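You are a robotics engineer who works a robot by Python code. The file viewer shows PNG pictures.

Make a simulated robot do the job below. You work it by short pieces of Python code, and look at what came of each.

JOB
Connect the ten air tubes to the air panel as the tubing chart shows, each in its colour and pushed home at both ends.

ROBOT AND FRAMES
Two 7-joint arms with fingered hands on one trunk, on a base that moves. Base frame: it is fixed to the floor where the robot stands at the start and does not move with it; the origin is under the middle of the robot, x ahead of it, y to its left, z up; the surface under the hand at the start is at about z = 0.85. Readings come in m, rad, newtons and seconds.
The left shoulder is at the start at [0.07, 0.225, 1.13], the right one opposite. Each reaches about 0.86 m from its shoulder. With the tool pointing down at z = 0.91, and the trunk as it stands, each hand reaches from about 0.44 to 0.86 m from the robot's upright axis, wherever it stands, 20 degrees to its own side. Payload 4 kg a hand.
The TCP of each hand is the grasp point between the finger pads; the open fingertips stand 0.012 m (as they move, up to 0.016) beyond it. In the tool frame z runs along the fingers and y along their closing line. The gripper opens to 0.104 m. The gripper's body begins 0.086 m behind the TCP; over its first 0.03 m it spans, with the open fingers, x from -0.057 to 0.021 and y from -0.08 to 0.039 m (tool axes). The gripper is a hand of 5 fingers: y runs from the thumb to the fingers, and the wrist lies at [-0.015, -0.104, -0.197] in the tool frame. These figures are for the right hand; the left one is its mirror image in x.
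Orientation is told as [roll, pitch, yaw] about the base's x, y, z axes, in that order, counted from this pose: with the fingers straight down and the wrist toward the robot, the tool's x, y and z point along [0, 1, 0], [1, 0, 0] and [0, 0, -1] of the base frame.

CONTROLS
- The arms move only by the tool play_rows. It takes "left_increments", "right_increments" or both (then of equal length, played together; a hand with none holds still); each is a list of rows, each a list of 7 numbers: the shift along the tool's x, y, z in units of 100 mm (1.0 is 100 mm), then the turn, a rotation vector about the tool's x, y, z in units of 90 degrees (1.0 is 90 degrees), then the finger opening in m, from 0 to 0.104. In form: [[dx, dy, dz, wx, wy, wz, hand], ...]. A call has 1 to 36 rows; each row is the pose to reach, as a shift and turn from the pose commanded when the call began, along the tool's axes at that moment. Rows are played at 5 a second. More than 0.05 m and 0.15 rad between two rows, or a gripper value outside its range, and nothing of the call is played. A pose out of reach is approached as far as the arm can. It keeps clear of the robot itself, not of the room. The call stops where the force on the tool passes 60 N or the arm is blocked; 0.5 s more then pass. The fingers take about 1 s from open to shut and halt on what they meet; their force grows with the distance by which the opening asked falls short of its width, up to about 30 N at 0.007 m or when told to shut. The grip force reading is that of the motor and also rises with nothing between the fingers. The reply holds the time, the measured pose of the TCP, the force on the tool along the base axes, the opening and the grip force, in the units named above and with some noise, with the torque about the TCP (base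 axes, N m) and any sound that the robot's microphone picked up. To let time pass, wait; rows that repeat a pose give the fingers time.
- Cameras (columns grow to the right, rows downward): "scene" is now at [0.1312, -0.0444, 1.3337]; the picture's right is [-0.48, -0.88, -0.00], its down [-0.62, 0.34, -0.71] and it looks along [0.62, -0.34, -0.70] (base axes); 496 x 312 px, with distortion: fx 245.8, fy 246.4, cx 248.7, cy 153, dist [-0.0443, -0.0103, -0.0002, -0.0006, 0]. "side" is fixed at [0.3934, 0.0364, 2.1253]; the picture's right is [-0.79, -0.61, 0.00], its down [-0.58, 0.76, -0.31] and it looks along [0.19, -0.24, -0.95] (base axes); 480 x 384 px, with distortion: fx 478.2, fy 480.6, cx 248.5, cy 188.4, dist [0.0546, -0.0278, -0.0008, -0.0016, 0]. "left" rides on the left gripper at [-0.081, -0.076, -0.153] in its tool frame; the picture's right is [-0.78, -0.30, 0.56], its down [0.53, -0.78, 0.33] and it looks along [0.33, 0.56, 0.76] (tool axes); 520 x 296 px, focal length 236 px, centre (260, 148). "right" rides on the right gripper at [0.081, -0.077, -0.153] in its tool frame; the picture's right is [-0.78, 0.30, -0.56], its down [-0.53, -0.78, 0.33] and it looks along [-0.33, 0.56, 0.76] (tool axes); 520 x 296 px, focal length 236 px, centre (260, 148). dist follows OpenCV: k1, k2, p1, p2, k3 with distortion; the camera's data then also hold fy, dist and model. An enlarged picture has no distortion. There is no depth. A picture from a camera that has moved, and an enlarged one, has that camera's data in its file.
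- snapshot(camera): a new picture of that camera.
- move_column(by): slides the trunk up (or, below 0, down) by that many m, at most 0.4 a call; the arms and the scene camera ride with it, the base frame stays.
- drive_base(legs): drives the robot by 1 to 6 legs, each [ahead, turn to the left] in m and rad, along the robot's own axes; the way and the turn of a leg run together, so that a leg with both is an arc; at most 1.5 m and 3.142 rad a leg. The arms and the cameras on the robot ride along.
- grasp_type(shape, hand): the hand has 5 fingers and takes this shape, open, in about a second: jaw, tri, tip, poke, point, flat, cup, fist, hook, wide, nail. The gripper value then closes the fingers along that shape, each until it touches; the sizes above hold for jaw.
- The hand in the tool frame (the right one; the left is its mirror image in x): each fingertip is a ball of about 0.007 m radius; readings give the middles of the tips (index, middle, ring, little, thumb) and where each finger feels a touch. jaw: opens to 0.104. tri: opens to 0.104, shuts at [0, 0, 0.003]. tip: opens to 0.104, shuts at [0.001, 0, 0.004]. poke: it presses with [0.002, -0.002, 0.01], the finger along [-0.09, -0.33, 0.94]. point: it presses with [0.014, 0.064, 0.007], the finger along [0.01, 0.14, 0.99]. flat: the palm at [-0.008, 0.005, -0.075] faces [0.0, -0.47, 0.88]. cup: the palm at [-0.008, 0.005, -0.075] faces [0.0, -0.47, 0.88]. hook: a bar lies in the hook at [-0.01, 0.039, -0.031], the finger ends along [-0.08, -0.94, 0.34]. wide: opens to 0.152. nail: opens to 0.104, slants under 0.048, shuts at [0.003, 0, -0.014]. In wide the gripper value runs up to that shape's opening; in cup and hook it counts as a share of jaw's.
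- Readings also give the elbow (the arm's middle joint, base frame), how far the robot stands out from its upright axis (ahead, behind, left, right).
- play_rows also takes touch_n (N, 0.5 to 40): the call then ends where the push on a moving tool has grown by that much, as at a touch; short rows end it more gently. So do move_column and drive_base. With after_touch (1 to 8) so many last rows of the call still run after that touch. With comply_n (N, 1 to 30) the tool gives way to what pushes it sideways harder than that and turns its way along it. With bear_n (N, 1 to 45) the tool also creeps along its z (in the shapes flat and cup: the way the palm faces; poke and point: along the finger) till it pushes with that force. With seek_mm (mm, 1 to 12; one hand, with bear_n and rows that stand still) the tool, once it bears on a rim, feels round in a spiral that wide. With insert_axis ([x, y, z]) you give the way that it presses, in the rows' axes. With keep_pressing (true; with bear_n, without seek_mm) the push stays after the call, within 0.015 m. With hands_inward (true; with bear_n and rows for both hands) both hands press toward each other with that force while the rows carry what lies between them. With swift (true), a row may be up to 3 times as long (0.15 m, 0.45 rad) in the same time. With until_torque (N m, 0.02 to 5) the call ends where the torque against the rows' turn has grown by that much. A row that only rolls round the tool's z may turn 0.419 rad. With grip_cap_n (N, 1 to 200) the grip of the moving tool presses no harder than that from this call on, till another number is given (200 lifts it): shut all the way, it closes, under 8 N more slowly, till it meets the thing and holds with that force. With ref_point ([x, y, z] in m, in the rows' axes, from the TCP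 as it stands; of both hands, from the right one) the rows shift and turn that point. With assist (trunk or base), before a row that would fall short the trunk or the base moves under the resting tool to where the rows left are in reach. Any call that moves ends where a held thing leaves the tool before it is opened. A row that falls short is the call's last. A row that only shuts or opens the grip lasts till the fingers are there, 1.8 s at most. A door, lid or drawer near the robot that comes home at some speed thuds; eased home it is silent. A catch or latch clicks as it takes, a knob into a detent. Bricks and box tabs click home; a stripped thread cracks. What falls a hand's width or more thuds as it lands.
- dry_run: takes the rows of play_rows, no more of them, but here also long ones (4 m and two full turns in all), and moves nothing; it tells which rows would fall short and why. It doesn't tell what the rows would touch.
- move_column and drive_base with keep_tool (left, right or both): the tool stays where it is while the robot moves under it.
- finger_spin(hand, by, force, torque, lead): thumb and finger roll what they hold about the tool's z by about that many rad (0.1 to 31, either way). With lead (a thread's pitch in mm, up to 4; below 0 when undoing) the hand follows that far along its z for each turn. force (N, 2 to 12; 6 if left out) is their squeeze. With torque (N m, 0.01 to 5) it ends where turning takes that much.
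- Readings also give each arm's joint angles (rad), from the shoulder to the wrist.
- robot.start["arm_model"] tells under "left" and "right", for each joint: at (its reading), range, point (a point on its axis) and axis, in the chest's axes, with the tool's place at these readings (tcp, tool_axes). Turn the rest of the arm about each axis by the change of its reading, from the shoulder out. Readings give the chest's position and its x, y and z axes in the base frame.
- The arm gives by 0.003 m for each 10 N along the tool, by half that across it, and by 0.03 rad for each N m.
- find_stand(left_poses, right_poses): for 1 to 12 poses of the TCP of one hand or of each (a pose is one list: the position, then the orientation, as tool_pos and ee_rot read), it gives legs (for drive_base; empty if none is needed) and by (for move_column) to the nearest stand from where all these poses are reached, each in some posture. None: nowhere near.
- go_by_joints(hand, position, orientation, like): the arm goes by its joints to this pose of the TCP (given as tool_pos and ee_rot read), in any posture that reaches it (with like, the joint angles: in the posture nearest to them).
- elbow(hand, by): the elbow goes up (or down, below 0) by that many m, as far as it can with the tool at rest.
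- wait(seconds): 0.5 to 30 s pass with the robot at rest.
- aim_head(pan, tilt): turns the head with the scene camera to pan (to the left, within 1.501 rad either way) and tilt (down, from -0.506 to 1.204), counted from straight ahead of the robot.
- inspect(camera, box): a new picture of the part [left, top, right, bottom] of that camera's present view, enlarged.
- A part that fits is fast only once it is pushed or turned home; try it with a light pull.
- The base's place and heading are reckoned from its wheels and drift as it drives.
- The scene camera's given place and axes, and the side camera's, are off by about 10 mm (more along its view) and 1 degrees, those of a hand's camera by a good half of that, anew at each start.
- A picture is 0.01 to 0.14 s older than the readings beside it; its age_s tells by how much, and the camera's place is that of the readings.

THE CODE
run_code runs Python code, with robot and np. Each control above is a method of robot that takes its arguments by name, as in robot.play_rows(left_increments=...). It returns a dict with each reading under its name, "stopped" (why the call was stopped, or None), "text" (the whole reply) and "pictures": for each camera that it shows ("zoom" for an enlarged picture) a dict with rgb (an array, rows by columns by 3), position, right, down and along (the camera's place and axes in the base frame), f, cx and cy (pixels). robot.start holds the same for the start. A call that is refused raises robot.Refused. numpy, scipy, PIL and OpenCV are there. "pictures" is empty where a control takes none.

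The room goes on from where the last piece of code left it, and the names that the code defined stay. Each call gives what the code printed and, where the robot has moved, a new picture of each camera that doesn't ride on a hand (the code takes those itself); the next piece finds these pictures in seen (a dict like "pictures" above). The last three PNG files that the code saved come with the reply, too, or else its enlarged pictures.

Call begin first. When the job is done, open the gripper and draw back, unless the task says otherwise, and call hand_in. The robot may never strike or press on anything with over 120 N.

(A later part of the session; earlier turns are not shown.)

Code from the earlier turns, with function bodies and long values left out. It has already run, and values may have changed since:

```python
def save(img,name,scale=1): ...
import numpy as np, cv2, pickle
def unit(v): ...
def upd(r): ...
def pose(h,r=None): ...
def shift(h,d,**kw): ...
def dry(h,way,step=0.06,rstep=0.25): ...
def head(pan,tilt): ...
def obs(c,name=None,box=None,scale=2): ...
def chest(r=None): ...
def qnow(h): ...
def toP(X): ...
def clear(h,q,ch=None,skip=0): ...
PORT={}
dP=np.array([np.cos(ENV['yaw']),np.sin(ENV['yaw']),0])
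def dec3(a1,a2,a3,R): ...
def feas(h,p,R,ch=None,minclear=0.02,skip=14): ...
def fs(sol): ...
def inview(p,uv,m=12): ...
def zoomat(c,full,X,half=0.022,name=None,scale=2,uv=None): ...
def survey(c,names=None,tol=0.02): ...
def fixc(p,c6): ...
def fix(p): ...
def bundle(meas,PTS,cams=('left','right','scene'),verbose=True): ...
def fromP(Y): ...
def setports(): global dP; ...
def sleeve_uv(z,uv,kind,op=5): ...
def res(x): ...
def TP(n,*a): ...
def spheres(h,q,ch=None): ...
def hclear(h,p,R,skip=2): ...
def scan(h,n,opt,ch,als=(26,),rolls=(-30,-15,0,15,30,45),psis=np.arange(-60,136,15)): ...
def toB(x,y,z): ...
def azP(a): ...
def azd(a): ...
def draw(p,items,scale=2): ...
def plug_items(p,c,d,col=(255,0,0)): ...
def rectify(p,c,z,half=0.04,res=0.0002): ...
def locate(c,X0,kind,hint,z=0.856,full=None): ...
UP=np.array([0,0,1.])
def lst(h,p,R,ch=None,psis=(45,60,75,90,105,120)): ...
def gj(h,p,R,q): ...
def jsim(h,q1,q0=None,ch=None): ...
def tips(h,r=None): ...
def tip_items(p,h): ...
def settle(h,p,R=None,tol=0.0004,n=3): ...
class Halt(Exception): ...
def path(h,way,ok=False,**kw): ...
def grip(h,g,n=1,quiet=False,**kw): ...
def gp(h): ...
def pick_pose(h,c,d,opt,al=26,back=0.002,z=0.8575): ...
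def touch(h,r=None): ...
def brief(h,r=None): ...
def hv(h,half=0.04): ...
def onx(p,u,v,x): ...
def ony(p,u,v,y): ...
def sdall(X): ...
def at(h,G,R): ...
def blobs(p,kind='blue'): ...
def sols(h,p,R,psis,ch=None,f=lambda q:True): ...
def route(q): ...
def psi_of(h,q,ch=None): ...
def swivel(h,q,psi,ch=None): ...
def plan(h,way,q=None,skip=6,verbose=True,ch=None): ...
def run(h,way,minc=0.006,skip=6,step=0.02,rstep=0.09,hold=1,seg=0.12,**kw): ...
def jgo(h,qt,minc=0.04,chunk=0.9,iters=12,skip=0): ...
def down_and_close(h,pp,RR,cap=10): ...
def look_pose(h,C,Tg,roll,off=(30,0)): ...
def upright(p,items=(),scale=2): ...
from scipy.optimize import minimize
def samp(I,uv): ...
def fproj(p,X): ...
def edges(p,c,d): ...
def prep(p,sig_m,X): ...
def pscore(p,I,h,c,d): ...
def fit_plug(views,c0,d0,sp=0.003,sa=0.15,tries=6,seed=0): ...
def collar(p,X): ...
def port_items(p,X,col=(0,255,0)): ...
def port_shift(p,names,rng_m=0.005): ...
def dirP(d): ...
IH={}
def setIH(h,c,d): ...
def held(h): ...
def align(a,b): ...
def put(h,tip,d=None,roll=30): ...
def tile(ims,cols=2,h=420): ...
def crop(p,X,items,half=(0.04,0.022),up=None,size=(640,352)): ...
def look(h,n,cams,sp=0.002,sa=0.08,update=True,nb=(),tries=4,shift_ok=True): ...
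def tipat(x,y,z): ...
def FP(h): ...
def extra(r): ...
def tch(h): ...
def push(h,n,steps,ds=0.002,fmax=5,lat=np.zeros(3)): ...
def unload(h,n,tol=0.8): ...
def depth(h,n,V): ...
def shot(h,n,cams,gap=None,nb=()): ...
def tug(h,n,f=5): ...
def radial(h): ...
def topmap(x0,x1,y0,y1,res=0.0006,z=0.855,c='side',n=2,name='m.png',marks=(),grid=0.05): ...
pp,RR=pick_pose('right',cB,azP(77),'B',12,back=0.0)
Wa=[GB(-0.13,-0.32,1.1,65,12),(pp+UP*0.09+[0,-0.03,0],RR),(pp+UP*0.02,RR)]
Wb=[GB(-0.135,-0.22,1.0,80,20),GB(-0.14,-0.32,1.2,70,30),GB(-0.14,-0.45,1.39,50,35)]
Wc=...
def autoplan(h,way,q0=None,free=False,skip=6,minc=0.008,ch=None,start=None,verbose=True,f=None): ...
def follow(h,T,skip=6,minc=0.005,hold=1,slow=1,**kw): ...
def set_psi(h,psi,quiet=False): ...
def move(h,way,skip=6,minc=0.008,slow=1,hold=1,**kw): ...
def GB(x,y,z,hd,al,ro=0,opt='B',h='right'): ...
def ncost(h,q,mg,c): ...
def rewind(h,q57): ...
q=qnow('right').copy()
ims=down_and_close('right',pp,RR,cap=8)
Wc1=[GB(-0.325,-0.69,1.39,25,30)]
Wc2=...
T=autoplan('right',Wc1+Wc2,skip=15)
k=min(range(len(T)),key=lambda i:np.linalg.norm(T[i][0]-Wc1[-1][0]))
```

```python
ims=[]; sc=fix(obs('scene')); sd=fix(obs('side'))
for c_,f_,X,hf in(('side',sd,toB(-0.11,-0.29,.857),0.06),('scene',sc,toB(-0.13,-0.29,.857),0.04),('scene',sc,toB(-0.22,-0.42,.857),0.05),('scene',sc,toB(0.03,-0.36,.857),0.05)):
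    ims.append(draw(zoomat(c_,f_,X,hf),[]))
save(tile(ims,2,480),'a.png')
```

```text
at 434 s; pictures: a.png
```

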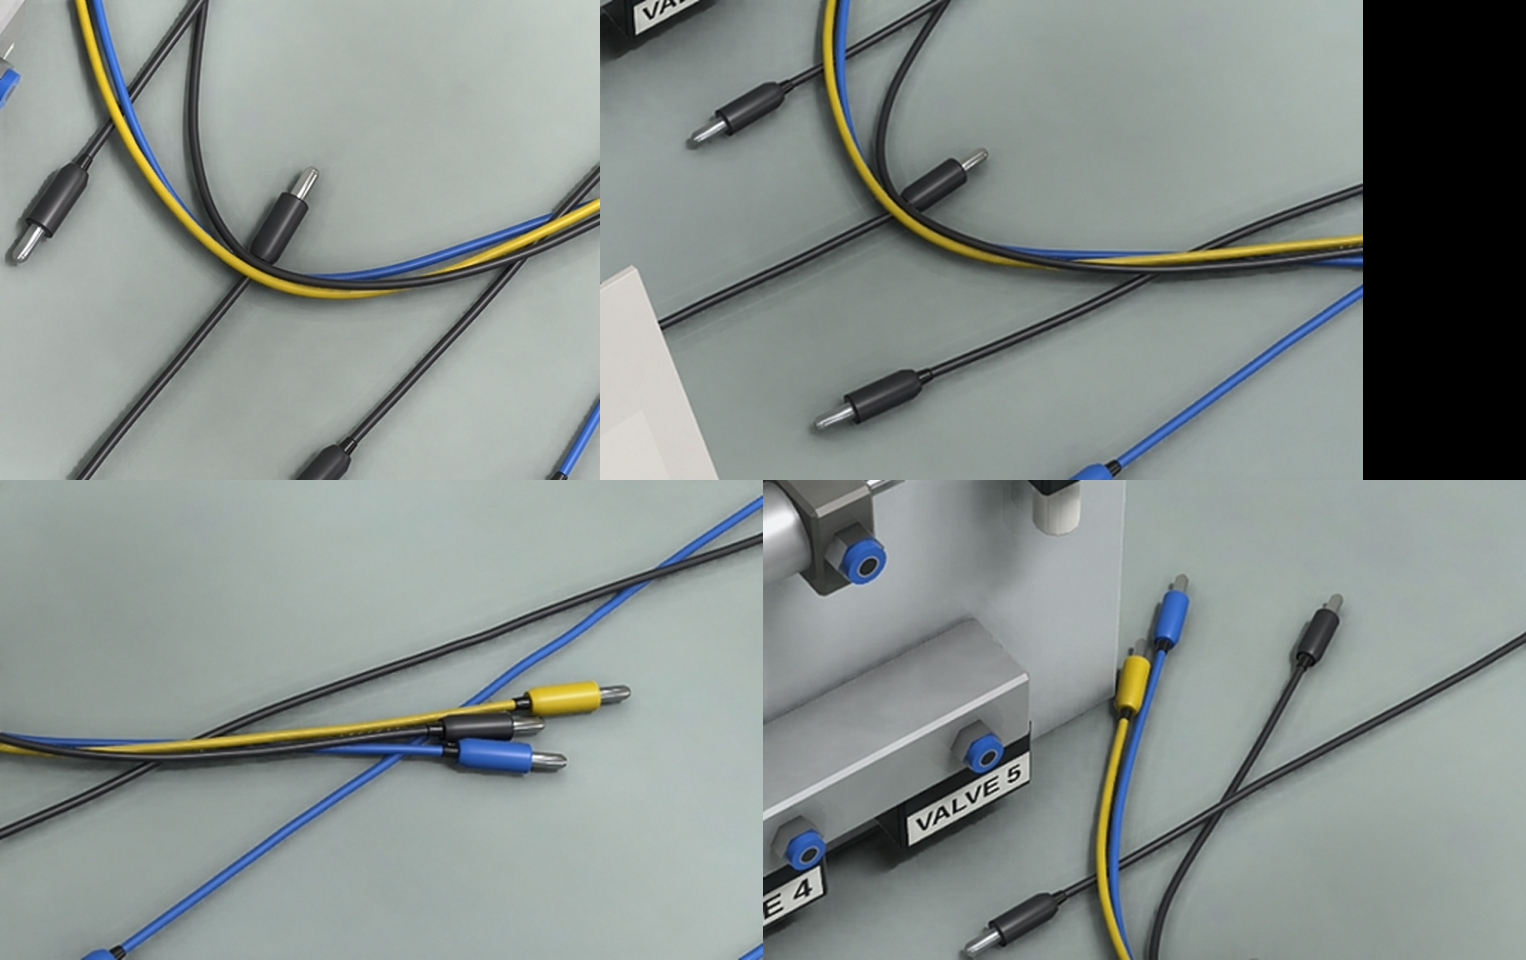

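```python
cK,dK,p0=locate('side',toB(0.027,-0.457,0.856),'black',azP(-63))
pp,RR=pick_pose('right',cK,dK,'A',12,back=0.0); print(hclear('right',pp,RR,6))
Wa=[GB(-0.05,-0.47,1.05,-70,12,opt='A'),(pp+UP*0.02,RR)]
def A_(x,y,z,hd,al=12): return GB(x,y,z,hd,al,opt='A')
Wb=[A_(-0.02,-0.45,1.0,-60,20),A_(-0.1,-0.42,1.2,-40,25),A_(-0.16,-0.42,1.39,-10,30)]
x=-0.325
W1=[A_(x+0.03,-0.17,1.39,40,25),A_(x+0.03,-0.17,1.32,40,25),A_(x+0.015,-0.32,1.24,0,25),A_(x,-0.49,1.08,-50,25),A_(x,-0.6,0.93,-80,15),A_(x,-0.635,0.863,-88,12)]
W2=[A_(x+0.035,-0.62,1.39,20,30),A_(x+0.035,-0.62,1.32,20,30),A_(x+0.015,-0.48,1.24,45,30),A_(x,-0.31,1.08,65,25),A_(x,-0.2,0.93,80,15),A_(x,-0.165,0.863,85,12)]
for W in(W1,W2): T=autoplan('right',Wa+[(pp,RR)]+Wb+W,skip=15)
```

```text
side sleeve [ 0.657  -0.5262  0.856 ] az -58.5 size mm [11.3 32.7] panel [ 0.0237 -0.45    0.856 ]
(0.022, 'table', 10)
   no posture at row 13 of 76 [-0.0039 -0.4637  0.9385]
   no posture at row 13 of 73 [-0.0039 -0.4637  0.9385]
at 434 s; pictures: 730_zoom.png
```

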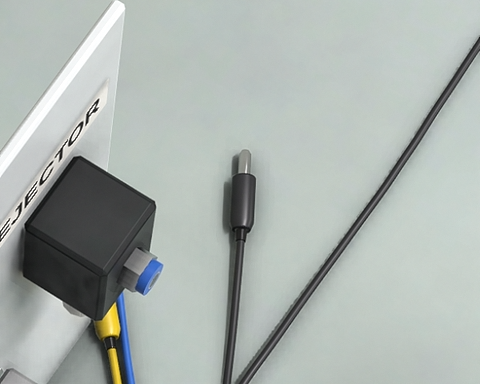

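```python
lib21=r'''
def loc(x,y,hd,cams=('side',),z=0.8557,sp=0.005):
    """edge fit of a plug that lies on the table, from a rough place and heading in the panel frame"""
    c0=toB(x,y,z); V=[fix(zoomat(k,fix(obs(k)),c0,0.035)) for k in cams]; L={sg:[prep(p,sg,c0) for p in V] for sg in(0.0008,0.0002)}; rng=np.random.default_rng(0)
    un=lambda v:(c0+np.r_[v[:2],0]*0.001,azP(hd+v[2]*3))
    def f(v,sg):
        c,d=un(v); return -np.mean([pscore(p,I,h,c,d) for p,(I,h) in zip(V,L[sg])])+0.01*(v[0]**2+v[1]**2)/(sp*1000)**2
    X=rng.normal(size=(900,3))*[sp*800,sp*800,3]; X=X[np.argsort([f(v,0.0008) for v in X])[:5]]; out=[]
    for v in X:
        for sg,st in((0.0008,1.0),(0.0002,0.3)): r=minimize(f,v,args=(sg,),method='Nelder-Mead',options=dict(initial_simplex=np.vstack([v,v+np.eye(3)*st]),xatol=0.03,fatol=5e-4,maxfev=120)); v=r.x
        out.append((r.fun,v))
    out.sort(key=lambda t:t[0]); c,d=un(out[0][1]); print('   plug at',toP(c)[0],'heading',dirP(d)[0],'score %.2f'%-out[0][0])
    return c,d,[crop(p,c,plug_items(p,c,d),half=(0.06,0.04)) for p in V]
def trunk(z,keep='left'):
    r=upd(robot.move_column(by=float(z-chest()[0][2]),**({'keep_tool':keep} if keep else {}))); print('   trunk',chest()[0][2],r['stopped'],clear('left',qnow('left'))[0],clear('right',qnow('right'),skip=6)[0])
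    if r['stopped'] and 'left the tool' in r['stopped']: raise Halt(r['stopped'])
'''
open('lib21.py','w').write(lib21); exec(lib21)
cK,dK,im=loc(0.026,-0.456,-63); save(im[0],'a.png')
pp,RR=pick_pose('right',cK,dK,'A',12,back=0.0); Wa[-1]=(pp+UP*0.02,RR)
for zc in(1.28,1.33):
    ch=(np.array([0,0,zc]),np.eye(3))
    for W in(W1,W2): T=autoplan('right',Wa+[(pp,RR)]+Wb+W,skip=15,ch=ch,free=True,f=lambda q:q[1]<1.55 and q[4]>-0.5)
```

```text
plug at [ 0.024  -0.4523  0.8557] heading -59.9 score 0.87
   no posture at row 8 of 67 [ 0.0285 -0.457   0.8445]
   no posture at row 8 of 64 [ 0.0285 -0.457   0.8445]
   no posture at row 7 of 67 [ 0.0285 -0.457   0.8645]
   no posture at row 7 of 64 [ 0.0285 -0.457   0.8645]
at 434 s; pictures: a.png
```

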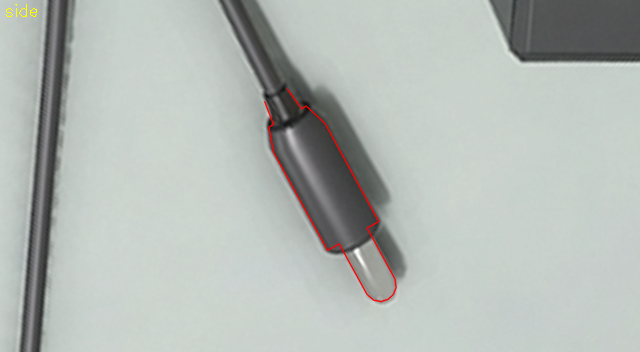

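```python
pp,RR=pick_pose('right',cK,azP(-66),'A',16,back=0.0); Wa[-1]=(pp+UP*0.02,RR)
ch=(np.array([0,0,1.2]),np.eye(3))
T=autoplan('right',Wa+[(pp-UP*0.005,RR)],skip=15,ch=ch,free=True,f=lambda q:q[1]<1.55 and q[4]>-0.5)
if T:
    move('right',[GB(-0.12,-0.47,1.25,-80,10,opt='A')],skip=15)
    trunk(1.2)
    move('right',Wa,skip=15)
    ims=down_and_close('right',pp,RR,cap=8); save(tile(ims,3,300),'a.png')
    move('right',[A_(-0.06,-0.44,1.05,-55,20),A_(-0.13,-0.42,1.16,-40,25)],skip=15)
    trunk(1.42); brief('right')
    for W in(W1,W2): T=autoplan('right',W,skip=15)
```

```text
plan 9 rows cost 0.1 min margin 0.78 min arm clear 0.132 psi [90, 90, 90, 90, 90, 90, 90, 90, 90] 
     q0 [ 1.76  1.3  -1.72  1.25  1.76 -0.96 -0.59] q1 [ 1.12  0.95 -1.3   0.82  1.76 -0.66 -0.91]
   plan 8 rows cost 1.6 min margin 0.30 min arm clear 0.355 psi [124, 120, 112, 112, 112, 112, 112, 112] 
     q0 [-0.51  0.78  0.7   2.15  1.07 -1.27  0.17] q1 [ 0.28  1.3   0.01  1.55  1.32 -1.19 -0.32]
t=435.8 right p=[ 0.5154 -0.5629  1.2377] e=[-0.177  0.004  0.241] F=[ 0.6 -0.5 -0.4] gap=0.0238 gf=0.1
   q [ 0.27  1.36 -0.04  1.56  1.37 -1.13 -0.3 ] psi 108 (0.232, 'plate', 16)
   trunk 1.2009 None (0.074, 'table', 4) (0.142, 'ej', 6)
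   plan 11 rows cost 1.7 min margin 0.30 min arm clear 0.133 psi [107, 105, 105, 105, 97, 90, 90, 90, 90, 90, 90] 
     q0 [ 0.27  1.36 -0.04  1.56  1.36 -1.13 -0.3 ] q1 [ 1.16  0.99 -1.33  0.88  1.73 -0.69 -0.86]
t=447.8 right p=[ 0.6635 -0.5353  0.8632] e=[-0.28  -0.003  0.486] F=[-0.4  0.8 -0.4] gap=0.0238 gf=0.0
   q [ 1.27  0.99 -1.54  0.87  1.87 -0.64 -0.87] psi 82 (0.061, 'plate', 16)
t=448.3 right p=[ 0.6622 -0.533   0.8654] e=[-0.28  -0.001  0.486] F=[-0.5  0.1  0. ] gap=0.0238 gf=0.1
   q [ 1.276  1.    -1.543  0.885  1.862 -0.637 -0.862] psi 82 (0.061, 'plate', 16)
t=451.6 right p=[ 0.6624 -0.5347  0.8459] e=[-0.28  -0.001  0.488] F=[0.  0.5 1.2] gap=0.0238 gf=0.0
   right_touch: [[0.0059, 0.0152, -0.0074], -, -, -, -]
   stopped in row 11 (right hand): the force on the tool changed by as much as was asked; the commanded pose now lies on the row's line, as far along as the tool got
   grip point [ 0.6577 -0.529   0.8584] wanted [ 0.6574 -0.5285  0.8575]
t=454.6 right p=[ 0.6632 -0.5341  0.845 ] e=[-0.28  -0.003  0.488] F=[ 0.6 -0.3  2.1] gap=0.0073 gf=6.1
   right_touch: [[0.0036, 0.0063, -0.0094], -, -, -, [0.0029, -0.0064, -0.0151]]
t=457.2 right p=[ 0.6629 -0.5355  0.858 ] e=[-0.28  -0.001  0.488] F=[-0.5  0.5 -0.4] gap=0.0063 gf=3.7
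   right_touch: [[0.0025, 0.003, -0.0119], -, -, -, [0.0043, -0.0081, -0.0131]]
   plan 13 rows cost 2.2 min margin 0.30 min arm clear 0.133 psi [82, 90, 90, 90, 90, 97, 105, 112, 112, 112, 120, 120, 120] 
     q0 [ 1.25  0.98 -1.53  0.85  1.88 -0.63 -0.9 ] q1 [ 0.76  1.38 -0.19  1.58  1.68 -1.42 -0.98]
t=464.0 right p=[ 0.5094 -0.5126  1.1477] e=[-0.438  0.005  0.945] F=[ 0.7 -0.7 -0.3] gap=0.0066 gf=3.3
   right_touch: [[0.0036, 0.0045, -0.0101], -, -, -, [0.0027, -0.0065, -0.012]]
   q [ 0.76  1.4  -0.21  1.58  1.69 -1.4  -0.99] psi 119 (0.175, 'plate', 15)
   trunk 1.4182 None (0.074, 'table', 4) (0.281, 'plate', 10)
t=467.7 right p=[ 0.5096 -0.5114  1.3649] e=[-0.438  0.004  0.941] F=[0.2 0.4 0.1] gap=0.0055 gf=3.2
   right_touch: [[0.0044, 0.0034, -0.0097], -, -, -, [0.0029, -0.0075, -0.0106]]
   plan 42 rows cost 8.9 min margin 0.19 min arm clear 0.172 psi [118, 127, 120, 120, 112, 112, 112, 112, 112, 90, 90] 
     q0 [ 0.77  1.4  -0.22  1.58  1.69 -1.4  -0.98] q1 [ 0.22  0.94 -0.34  0.22  2.36 -0.74 -1.91]
   no continuous posture at row 7 of 38 [-0.2335 -0.5582  1.3752] [ 1.62  1.45 -1.05  0.88  2.05 -1.93 -2.03]
at 468 s; pictures: scene, side, a.png
```

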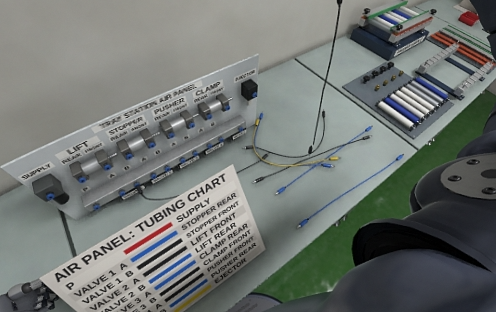

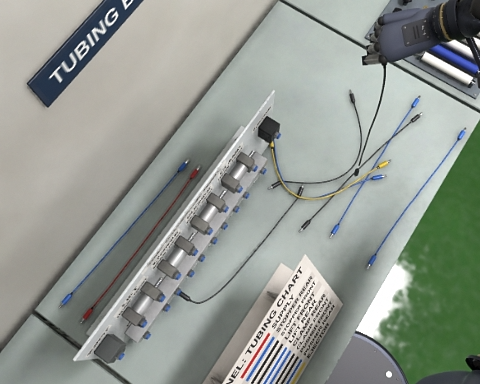

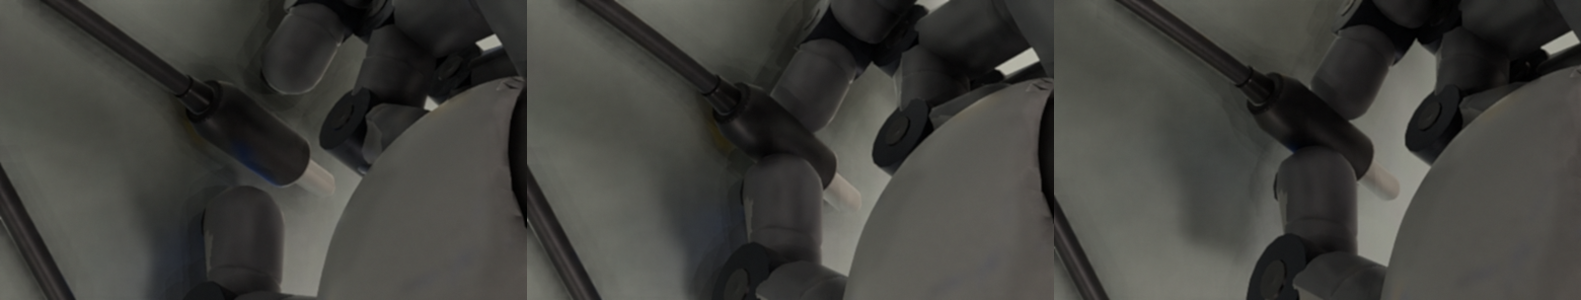

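```python
a=obs('scene',None,[270,115,360,185]); b=obs('side',None,[320,135,400,205])
save(tile([draw(a,[]),draw(b,[]),draw(hv('right',0.04),[])],3,380),'a.png')
```

```text
at 471 s; pictures: a.png
```

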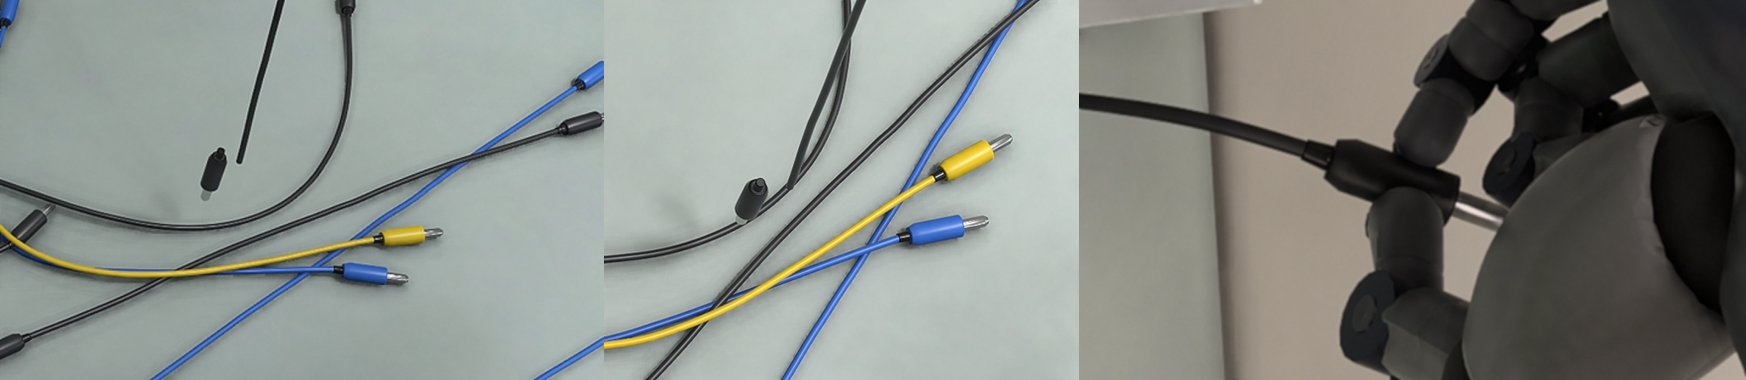

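```python
x=-0.32
W1=[A_(x+0.03,-0.155,1.39,40,25),A_(x+0.03,-0.155,1.32,40,25),A_(x+0.015,-0.305,1.24,0,25),A_(x,-0.475,1.08,-50,25),A_(x,-0.585,0.93,-80,18),A_(x,-0.62,0.864,-90,18)]
T=autoplan('right',W1,skip=15); k=min(range(len(T)),key=lambda i:np.linalg.norm(T[i][0]-W1[0][0]))
follow('right',T[:k+1],skip=15,hold=2,slow=2)
upd(robot.wait(seconds=6))
a=fix(zoomat('side',fix(obs('side')),toB(x,-0.19,0.93),0.1)); b=fix(zoomat('scene',fix(obs('scene')),toB(x,-0.19,0.93),0.1))
save(tile([draw(a,[]),draw(b,[])],2,420),'a.png')
```

```text
plan 42 rows cost 8.0 min margin 0.30 min arm clear 0.170 psi [118, 127, 120, 120, 112, 112, 112, 112, 112, 90, 90] 
     q0 [ 0.77  1.4  -0.22  1.58  1.69 -1.4  -0.98] q1 [-0.16  0.95 -0.06  0.72  2.09 -0.44 -1.61]
t=482.5 right p=[ 0.3293 -0.2451  1.3794] e=[-0.433 -0.005  2.34 ] F=[0.1 0.  0.2] gap=0.0054 gf=3.3
   right_touch: [[0.0043, 0.0043, -0.0094], -, -, -, [0.004, -0.0073, -0.0108]]
   q [ 0.87  1.09 -0.15  2.12  2.34 -1.83 -1.27] psi 132 (0.261, 'rib', 15)
at 489 s; pictures: scene, side, a.png
```

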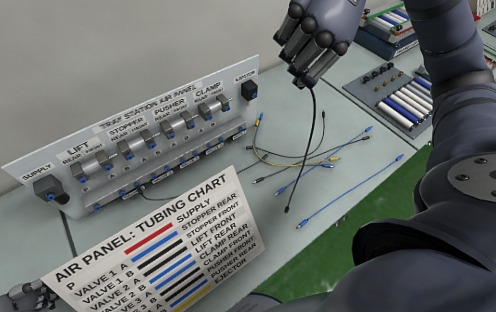

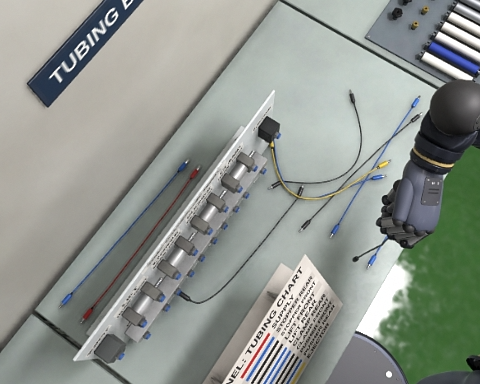

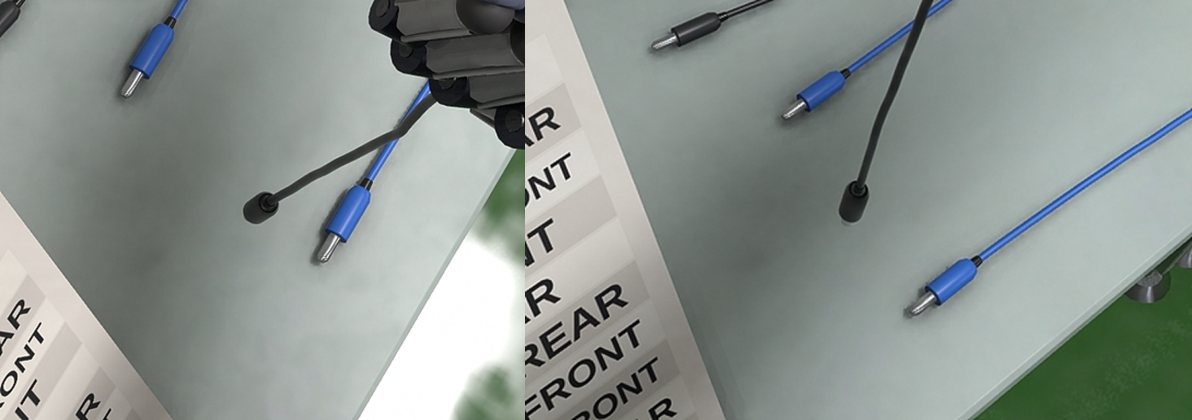

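```python
W=[A_(x+0.03,-0.165,1.33,40,25),A_(x+0.015,-0.335,1.24,0,25),A_(x,-0.51,1.08,-50,25),A_(x,-0.615,0.93,-80,18),A_(x,-0.645,0.865,-90,20)]
move('right',W,skip=15,slow=1.5)
grip('right',0.024,n=4,quiet=True); shift('right',UP*0.06,step=0.02,quiet=True)
move('right',[A_(-0.25,-0.72,1.25,-90,10)],skip=15)
topmap(-0.44,0.14,-0.80,-0.10,n=3,res=0.0007);
```

```text
plan 30 rows cost 5.1 min margin 0.30 min arm clear 0.169 psi [131, 112, 112, 112, 112, 112, 112, 105, 90, 90] 
     q0 [ 0.87  1.09 -0.15  2.12  2.34 -1.83 -1.28] q1 [ 0.01  0.95 -0.19  0.49  2.28 -0.5  -1.85]
t=505.8 right p=[ 0.3281 -0.7516  0.8536] e=[-0.35   0.004  0.076] F=[-0.3 -0.4  0.1] gap=0.0049 gf=3.7
   right_touch: [[0.0017, 0.0028, -0.0089], -, -, -, [0.0021, -0.0072, -0.0108]]
   q [-0.    0.89  0.09  0.51  1.94 -0.55 -1.76] psi 106 (0.072, 'table', 16)
   plan 13 rows cost 2.0 min margin 0.30 min arm clear 0.227 psi [86, 90, 90, 90, 90, 90, 90, 90, 97, 105, 112, 120, 127] 
     q0 [-0.33  1.06  0.07  0.88  1.96 -0.44 -1.4 ] q1 [ 0.87  1.36 -0.24  0.54  1.42 -1.3  -1.12]
t=514.5 right p=[ 0.4052 -0.8183  1.237 ] e=[-0.181  0.001  0.075] F=[ 0.5 -0.1  1.1] gap=0.0237 gf=0.1
   q [ 0.8   1.37 -0.19  0.58  1.44 -1.3  -1.1 ] psi 126 (0.387, 'chart', 39)
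at 514 s; pictures: scene, side, m.png
```

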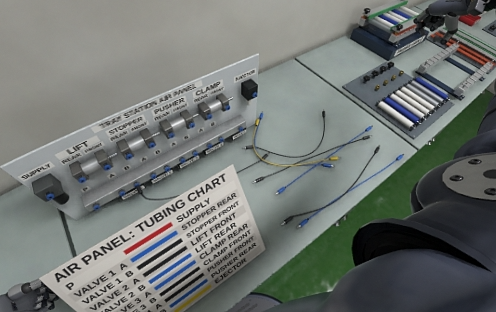

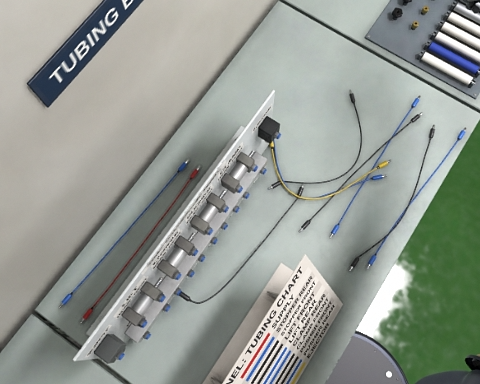

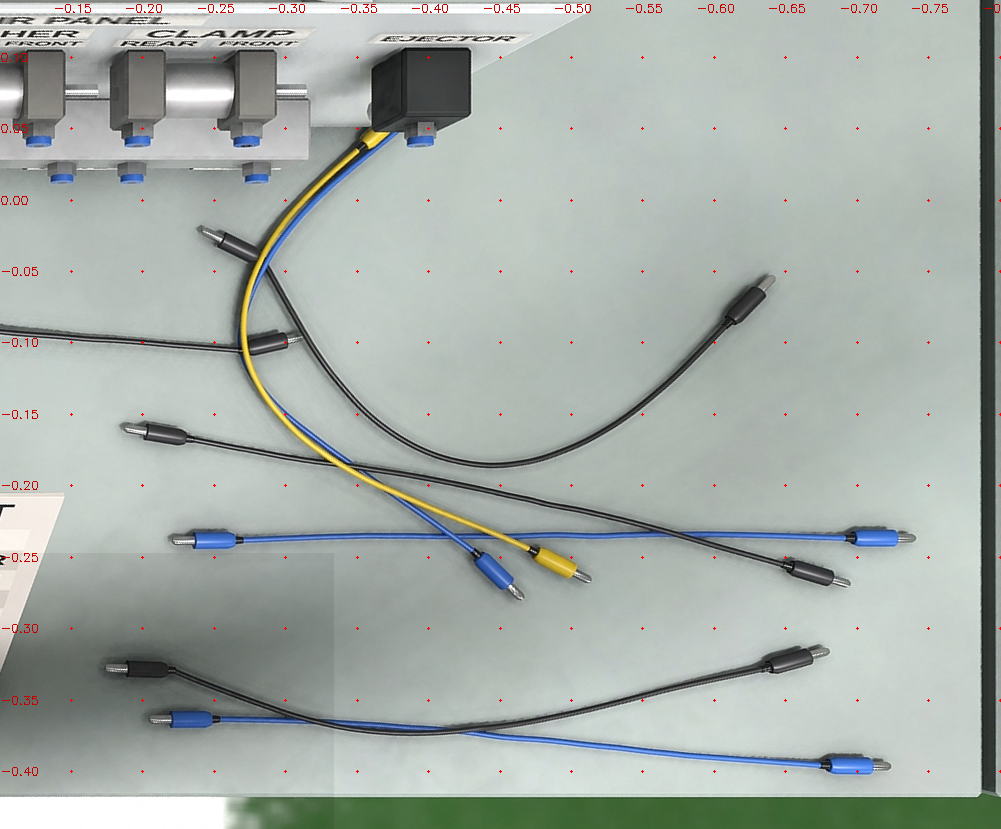

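```python
cY,dY,im=loc(-0.256,-0.488,-113)
pp,RR=pick_pose('right',cY-dP*0.001,azP(dirP(dY)[0]+4),'A',8,back=-0.002)
Wa=[A_(-0.25,-0.52,1.08,-105,8),(pp+UP*0.02,RR)]
grip('right',0.02,n=3,quiet=True)
move('right',Wa,skip=15)
ims=down_and_close('right',pp,RR,cap=8); save(tile(im+ims,2,330),'a.png')
```

```text
plug at [-0.2528 -0.4865  0.8557] heading -116.8 score 0.80
   plan 17 rows cost 11.2 min margin 0.14 min arm clear 0.195 psi [97, 90, 90, 90, 90, 90, 90, 82, 75, 75, 67, 60, 52, 45, 37, 37, 37] 
     q0 [ 1.44  1.48 -1.31  0.59  1.92 -1.15 -1.12] q1 [ 0.83  1.29 -1.95  1.35 -0.25 -0.37  2.13]
t=527.0 right p=[ 0.3817 -0.5874  0.8627] e=[-0.133  0.002 -0.331] F=[0.3 0.5 0.3] gap=0.0186 gf=0.1
   q [ 0.83  1.25 -1.98  1.3  -0.3  -0.37  2.22] psi 36 (0.083, 'table', 16)
t=527.5 right p=[ 0.3815 -0.5896  0.8641] e=[-0.142  0.004 -0.334] F=[-1.1 -0.5  0.8] gap=0.0186 gf=0.0
   q [ 0.84   1.251 -1.99   1.307 -0.283 -0.37   2.194] psi 36 (0.085, 'table', 16)
t=530.4 right p=[ 0.3837 -0.5902  0.8466] e=[-0.146 -0.005 -0.324] F=[-0.6 -0.4  1.5] gap=0.0198 gf=0.0
   stopped in row 8 (right hand): the force on the tool changed by as much as was asked; the commanded pose now lies on the row's line, as far along as the tool got
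   grip point [ 0.384  -0.5845  0.8599] wanted [ 0.382  -0.5834  0.8575]
t=533.5 right p=[ 0.3809 -0.5908  0.8481] e=[-0.146 -0.005 -0.324] F=[-0.1 -0.3  3.5] gap=0.0066 gf=5.7
   right_touch: [[-0.0007, 0.0036, -0.0082], -, -, -, [0.0014, -0.0074, -0.0098]]
t=536.1 right p=[ 0.3812 -0.5885  0.8633] e=[-0.146 -0.005 -0.324] F=[ 0.8  0.1 -0.7] gap=0.005 gf=7.9
   right_touch: [[0.0001, 0.0026, -0.0079], -, -, -, [-0.0005, -0.0081, -0.0084]]
at 536 s; pictures: scene, side, a.png
```

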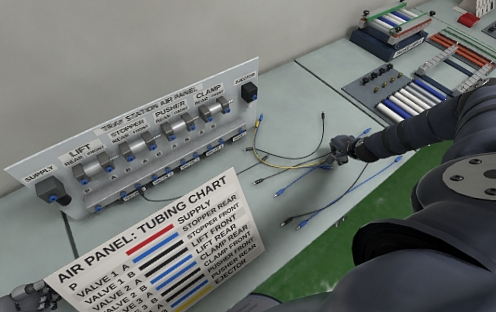

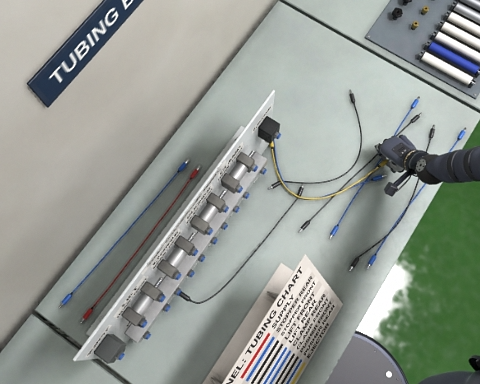

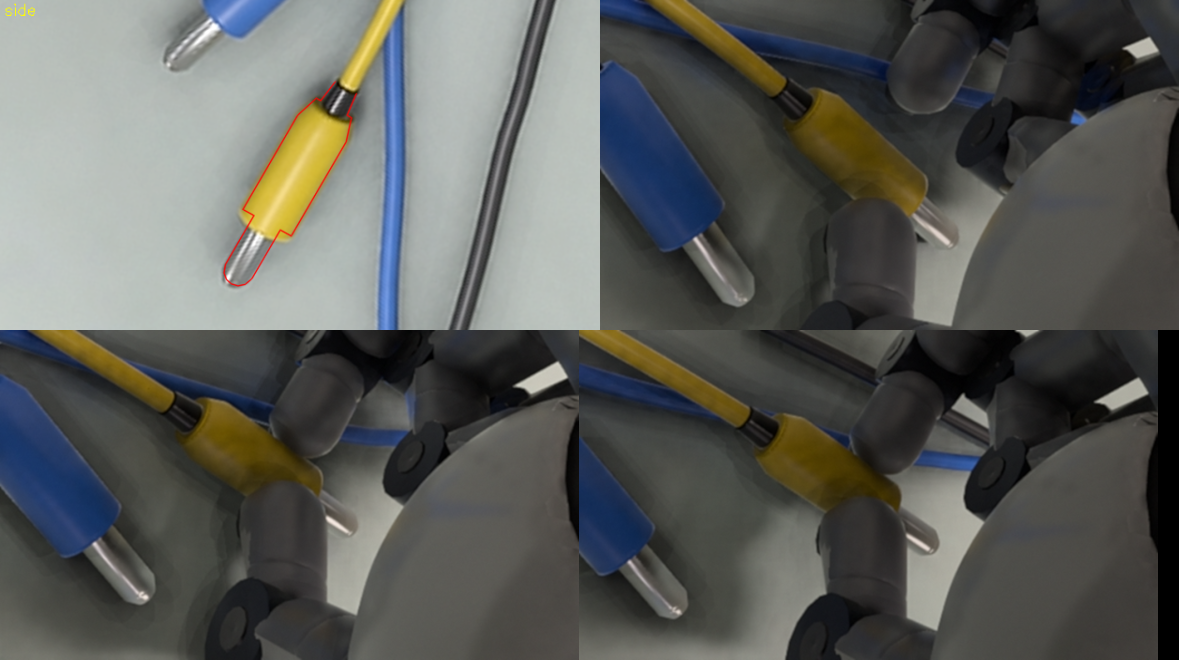

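```python
run('right',[A_(-0.283,-0.53,0.875,-105,8),A_(-0.283,-0.53,0.865,-105,8)],skip=15,step=0.012)
grip('right',0.024,n=4,quiet=True); shift('right',UP*0.02,step=0.01,quiet=True,hold=2)
p,R=pose('right'); G=toP(p+R@gp('right'))[0]
cY,dY,im=loc(G[0]+0.001,G[1]+0.004,-108,cams=('right',),sp=0.006)
pp,RR=pick_pose('right',cY-pose('right')[1][:,1]*0.0015,dY,'A',8,back=0.0)
ims=down_and_close('right',pp,RR,cap=8); save(tile(im+ims,2,330),'a.png')
```

```text
t=538.3 right p=[ 0.3578 -0.6325  0.852 ] e=[-0.14   0.001 -0.192] F=[ 0.8  0.3 -0.7] gap=0.005 gf=7.9
   right_touch: [[-0.0005, 0.0031, -0.0082], -, -, -, [0.0006, -0.0081, -0.0084]]
   q [ 0.41   1.257 -1.501  1.103 -1.134 -0.162  2.784] psi 38 (0.07, 'table', 16)
   plug at [-0.2768 -0.5216  0.8557] heading -112.2 score 0.55
t=541.8 right p=[ 0.3594 -0.6235  0.8645] e=[-0.135  0.008 -0.315] F=[-0.4  0.  -0.2] gap=0.0243 gf=0.1
   q [ 0.646  1.295 -1.784  1.227 -0.518 -0.258  2.356] psi 35 (0.083, 'table', 16)
t=545.2 right p=[ 0.3618 -0.624   0.8439] e=[-0.145 -0.001 -0.322] F=[-0.1  0.6  0.2] gap=0.0241 gf=0.0
   right_touch: [[0.0068, 0.0151, -0.0072], -, -, -, -]
   stopped in row 11 (right hand): the force on the tool changed by as much as was asked; the commanded pose now lies on the row's line, as far along as the tool got
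   grip point [ 0.3621 -0.6183  0.8572] wanted [ 0.3606 -0.6178  0.8575]
t=547.9 right p=[ 0.3615 -0.624   0.8439] e=[-0.144  0.    -0.324] F=[ 0.5 -0.6  3.9] gap=0.0064 gf=5.9
   right_touch: [[0.0037, 0.0073, -0.0105], -, -, -, [0.0035, -0.0066, -0.0141]]
t=550.5 right p=[ 0.3606 -0.6245  0.8591] e=[-0.138  0.001 -0.323] F=[ 0.5 -1.1 -0.4] gap=0.0065 gf=8.6
   right_touch: [[0.0032, 0.0038, -0.0143], -, -, -, [0.0022, -0.007, -0.0153]]
at 551 s; pictures: scene, side, a.png
```

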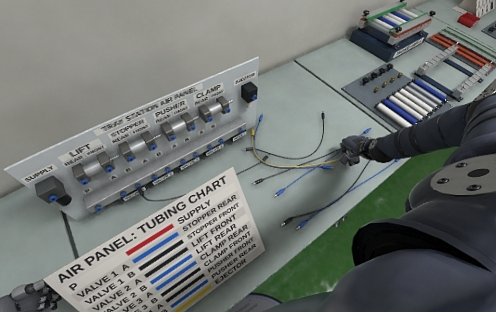

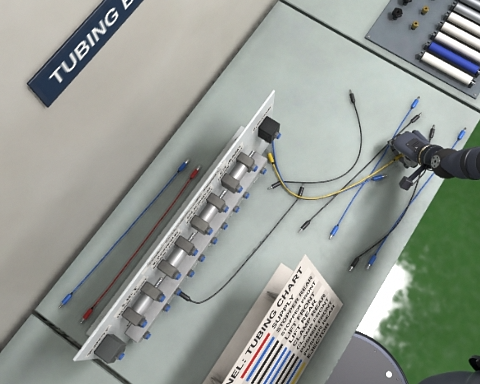

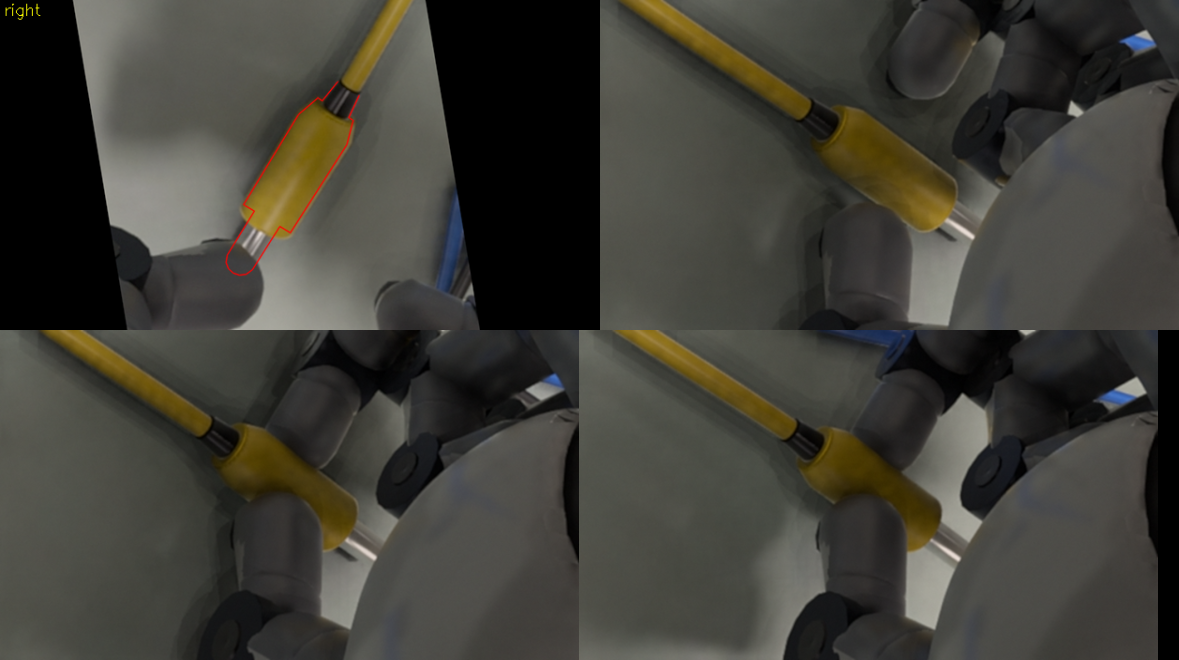

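```python
x=-0.288
Wb=[A_(-0.25,-0.5,1.0,-100,15),A_(-0.17,-0.43,1.2,-70,25),A_(-0.13,-0.38,1.39,-30,30),A_(x+0.035,-0.15,1.39,15,25)]
move('right',Wb,skip=15,slow=1.5,hold=2); upd(robot.wait(seconds=5))
sd=fix(obs('side')); sc=fix(obs('scene'))
a=fix(zoomat('side',sd,toB(x,-0.18,0.93),0.1)); b=fix(zoomat('scene',sc,toB(x,-0.18,0.93),0.1))
def cblob(p,kind,op=7):
    m=cv2.morphologyEx(blobs(p,kind),cv2.MORPH_OPEN,cv2.getStructuringElement(cv2.MORPH_ELLIPSE,(op,op))); k,lab,st,ce=cv2.connectedComponentsWithStats(m); return [(ce[i],st[i,4]) for i in range(1,k)]
print(cblob(a,'yellow',13),cblob(b,'yellow',13))
save(tile([draw(a,[]),draw(b,[])],2,380),'a.png')
```

```text
plan 30 rows cost 6.3 min margin 0.32 min arm clear 0.184 psi [75, 90, 90, 90, 97, 112, 112, 90, 90, 90] 
     q0 [-0.25  1.07 -0.36  1.19  0.56 -0.27  0.67] q1 [-0.05  1.78  0.42  2.19  2.46 -1.15 -1.41]
t=567.1 right p=[ 0.3682 -0.2425  1.3791] e=[-0.437 -0.005  1.905] F=[0.3 0.4 0.2] gap=0.0051 gf=4.1
   right_touch: [[0.0042, 0.0029, -0.0105], -, -, -, [0.0054, -0.0061, -0.0108]]
   q [ 0.03  1.84  0.31  2.18  2.52 -1.12 -1.48] psi 86 (0.229, 'rib', 15)
[(array([231.1032, 214.6071]), np.int32(252))] [(array([235.6441, 166.1729]), np.int32(295))]
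at 572 s; pictures: scene, side, a.png
```

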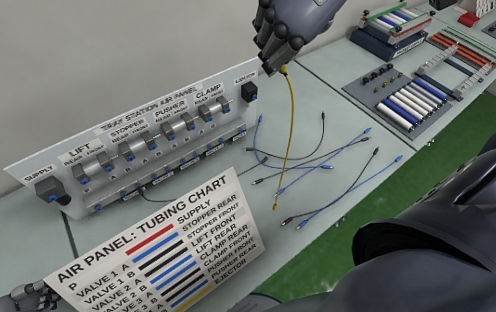

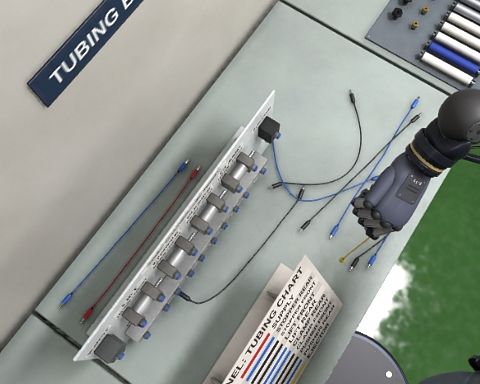

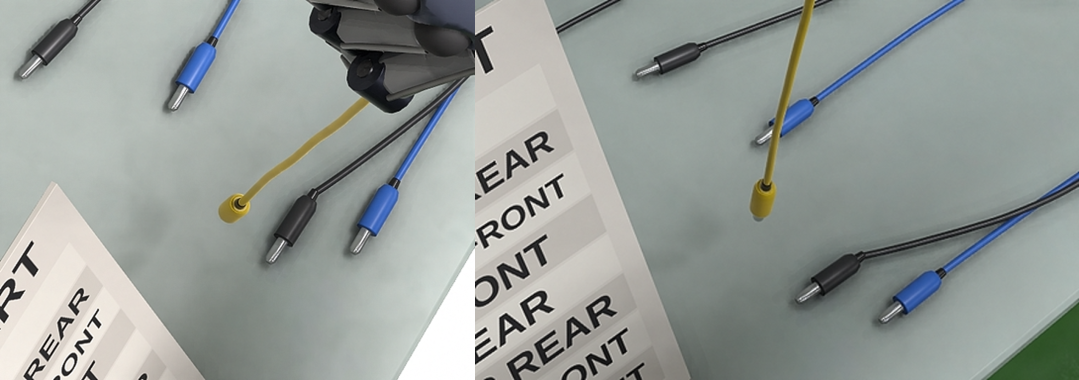

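```python
W=[A_(x+0.035,-0.16,1.335,15,25),A_(x+0.015,-0.33,1.25,-45,25),A_(x,-0.505,1.09,-85,25),A_(x,-0.61,0.93,-90,18),A_(x-0.002,-0.64,0.865,-90,20)]
move('right',W,skip=15,slow=1.5)
grip('right',0.024,n=4,quiet=True); shift('right',UP*0.06,step=0.02,quiet=True)
move('right',[A_(-0.25,-0.72,1.25,-90,10)],skip=15)
topmap(-0.44,0.14,-0.80,-0.10,n=3,res=0.0008);
```

```text
no continuous posture at row 26 of 32 [-0.2863 -0.588   0.9638] [ 2.77  2.46 -2.47  1.46  0.97 -0.86 -0.89]
Traceback (most recent call last):
  File "code84", line 3, in <module>
    move('right',W,skip=15,slow=1.5)
    ~~~~^^^^^^^^^^^^^^^^^^^^^^^^^^^^
Halt: no plan
at 572 s; pictures: none, as the robot has not moved
```

```python
r=upd(robot.elbow(hand='right',by=-0.15)); print(r['stopped'],qnow('right'),psi_of('right',qnow('right')))
T=autoplan('right',W,skip=15)
if T is None: dry('right',W)
else:
    follow('right',T,skip=15,slow=1.5)
    grip('right',0.024,n=4,quiet=True); shift('right',UP*0.06,step=0.02,quiet=True)
    move('right',[A_(-0.25,-0.72,1.25,-90,10)],skip=15)
    topmap(-0.44,0.14,-0.80,-0.10,n=3,res=0.0008);
```

```text
None [-0.773  1.681  1.234  2.182  2.354 -1.267 -1.286] 99.90774858538487
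   no continuous posture at row 27 of 32 [-0.2864 -0.6028  0.9408] [ 2.82  2.44 -2.5   1.33  1.02 -0.83 -0.97]
every row is in reach
right fingertips at the last pose, as now bent (base frame): [[0.369, -0.735, 0.866], [0.357, -0.733, 0.909], [0.356, -0.747, 0.921], [0.355, -0.756, 0.931], [0.348, -0.737, 0.868]]
at 574 s; pictures: scene, side
```

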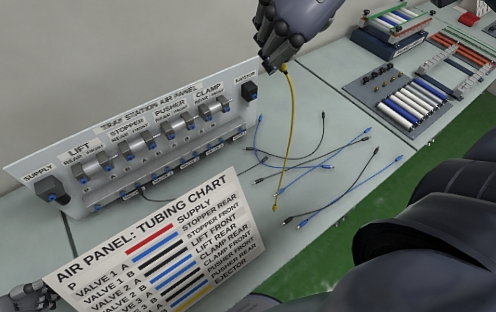

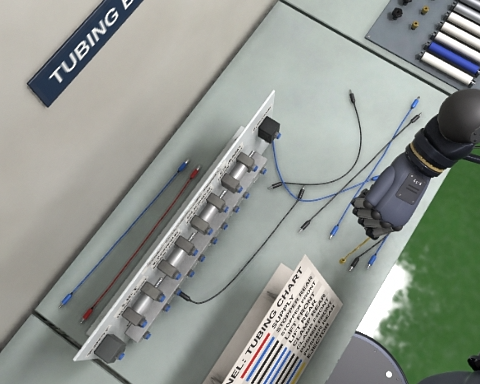

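```python
path('right',W,step=0.025,rstep=0.09,hold=2); print(qnow('right'))
if np.linalg.norm(pose('right')[0]-W[-1][0])<0.01:
    grip('right',0.024,n=4,quiet=True); shift('right',UP*0.06,step=0.02,quiet=True)
    path('right',[A_(-0.25,-0.72,1.25,-90,10)]); print(qnow('right'))
    topmap(-0.44,0.14,-0.80,-0.10,n=3,res=0.0008);
```

```text
t=582.9 right p=[ 0.3634 -0.7434  0.8551] e=[-0.351 -0.005  0.067] F=[0.4 0.5 0.1] gap=0.0047 gf=6.2
   right_touch: [[0.0008, 0.0033, -0.0102], -, -, -, [0.0008, -0.0068, -0.0098]]
[ 0.168  0.784  0.386  0.419  1.496 -0.623 -1.745]
t=588.5 right p=[ 0.4031 -0.8229  1.2345] e=[-0.177  0.002  0.067] F=[0.2 0.1 1. ] gap=0.0233 gf=0.1
[ 0.806  1.333 -0.108  0.543  1.354 -1.312 -1.131]
at 589 s; pictures: scene, side, m.png
```

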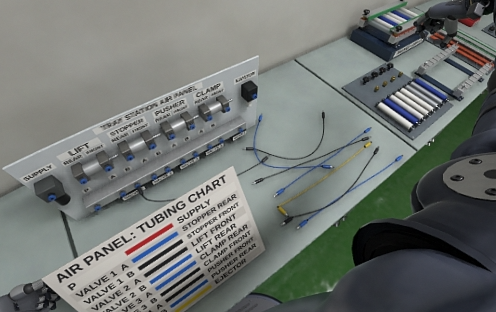

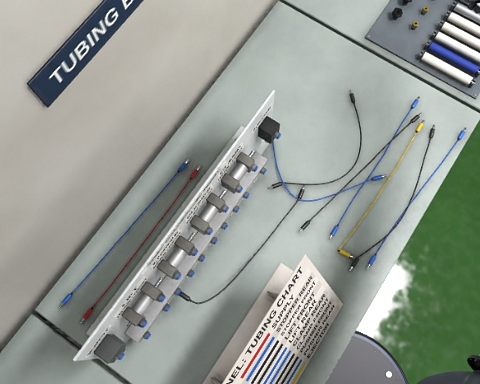

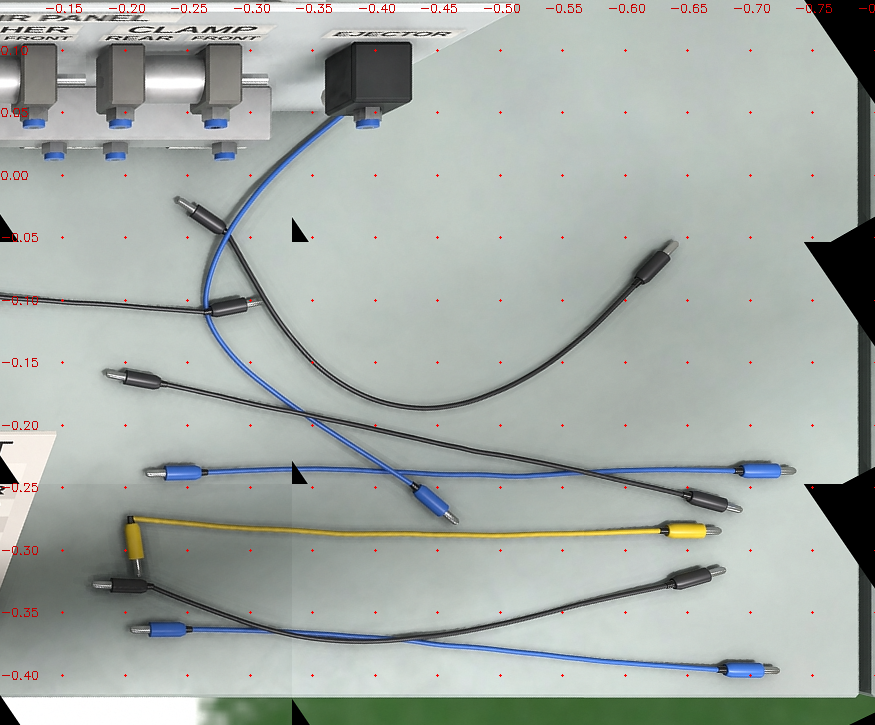

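```python
cK,dK,im=loc(-0.162,-0.215,79)
sc=fix(obs('scene')); im+=[crop(fix(zoomat('scene',sc,toB(*P_,0.857),0.03)),toB(*P_,0.857),[]) for P_ in((-0.19,-0.34),(-0.237,-0.57))]
save(tile(im,3,300),'a.png')
pp,RR=pick_pose('right',cK,dK,'B',28)
IH['right']=(np.array([0.006,-0.0007,-0.0085]),unit([0.93,-0.03,0.36]))
Wa=[GB(-0.16,-0.30,1.02,75,28),(pp+UP*0.02,RR)]
Wb=[GB(-0.17,-0.26,1.0,60,35),GB(-0.2,-0.40,1.22,20,45),GB(-0.21,-0.61,1.39,0,50)]
Wc=[GB(-0.135,-0.26,1.39,0,50)]
Wd=[GB(-0.135,-0.26,1.33,0,50),GB(-0.10,-0.14,1.25,0,40,15),GB(-0.07,-0.03,1.12,0,28,30),put('right',toB(-0.016,0.05,0.98)),put('right',PORT['2A']-dP*0.010)]
T=autoplan('right',Wa+[(pp,RR)]+Wb+Wc+Wd,free=True,skip=15,f=lambda q:q[1]<1.55)
```

```text
plug at [-0.1642 -0.2135  0.8557] heading 78.9 score 0.85
   plan 66 rows cost 16.1 min margin 0.07 min arm clear 0.032 psi [90, 90, 105, 112, 112, 120, 120, 97, 90, 90, 90] 
     q0 [-0.22  1.17 -0.23  1.74 -1.89  0.43 -2.65] q1 [ 1.17  0.14 -1.96  1.24 -2.2   1.12  0.01]
at 589 s; pictures: a.png
```

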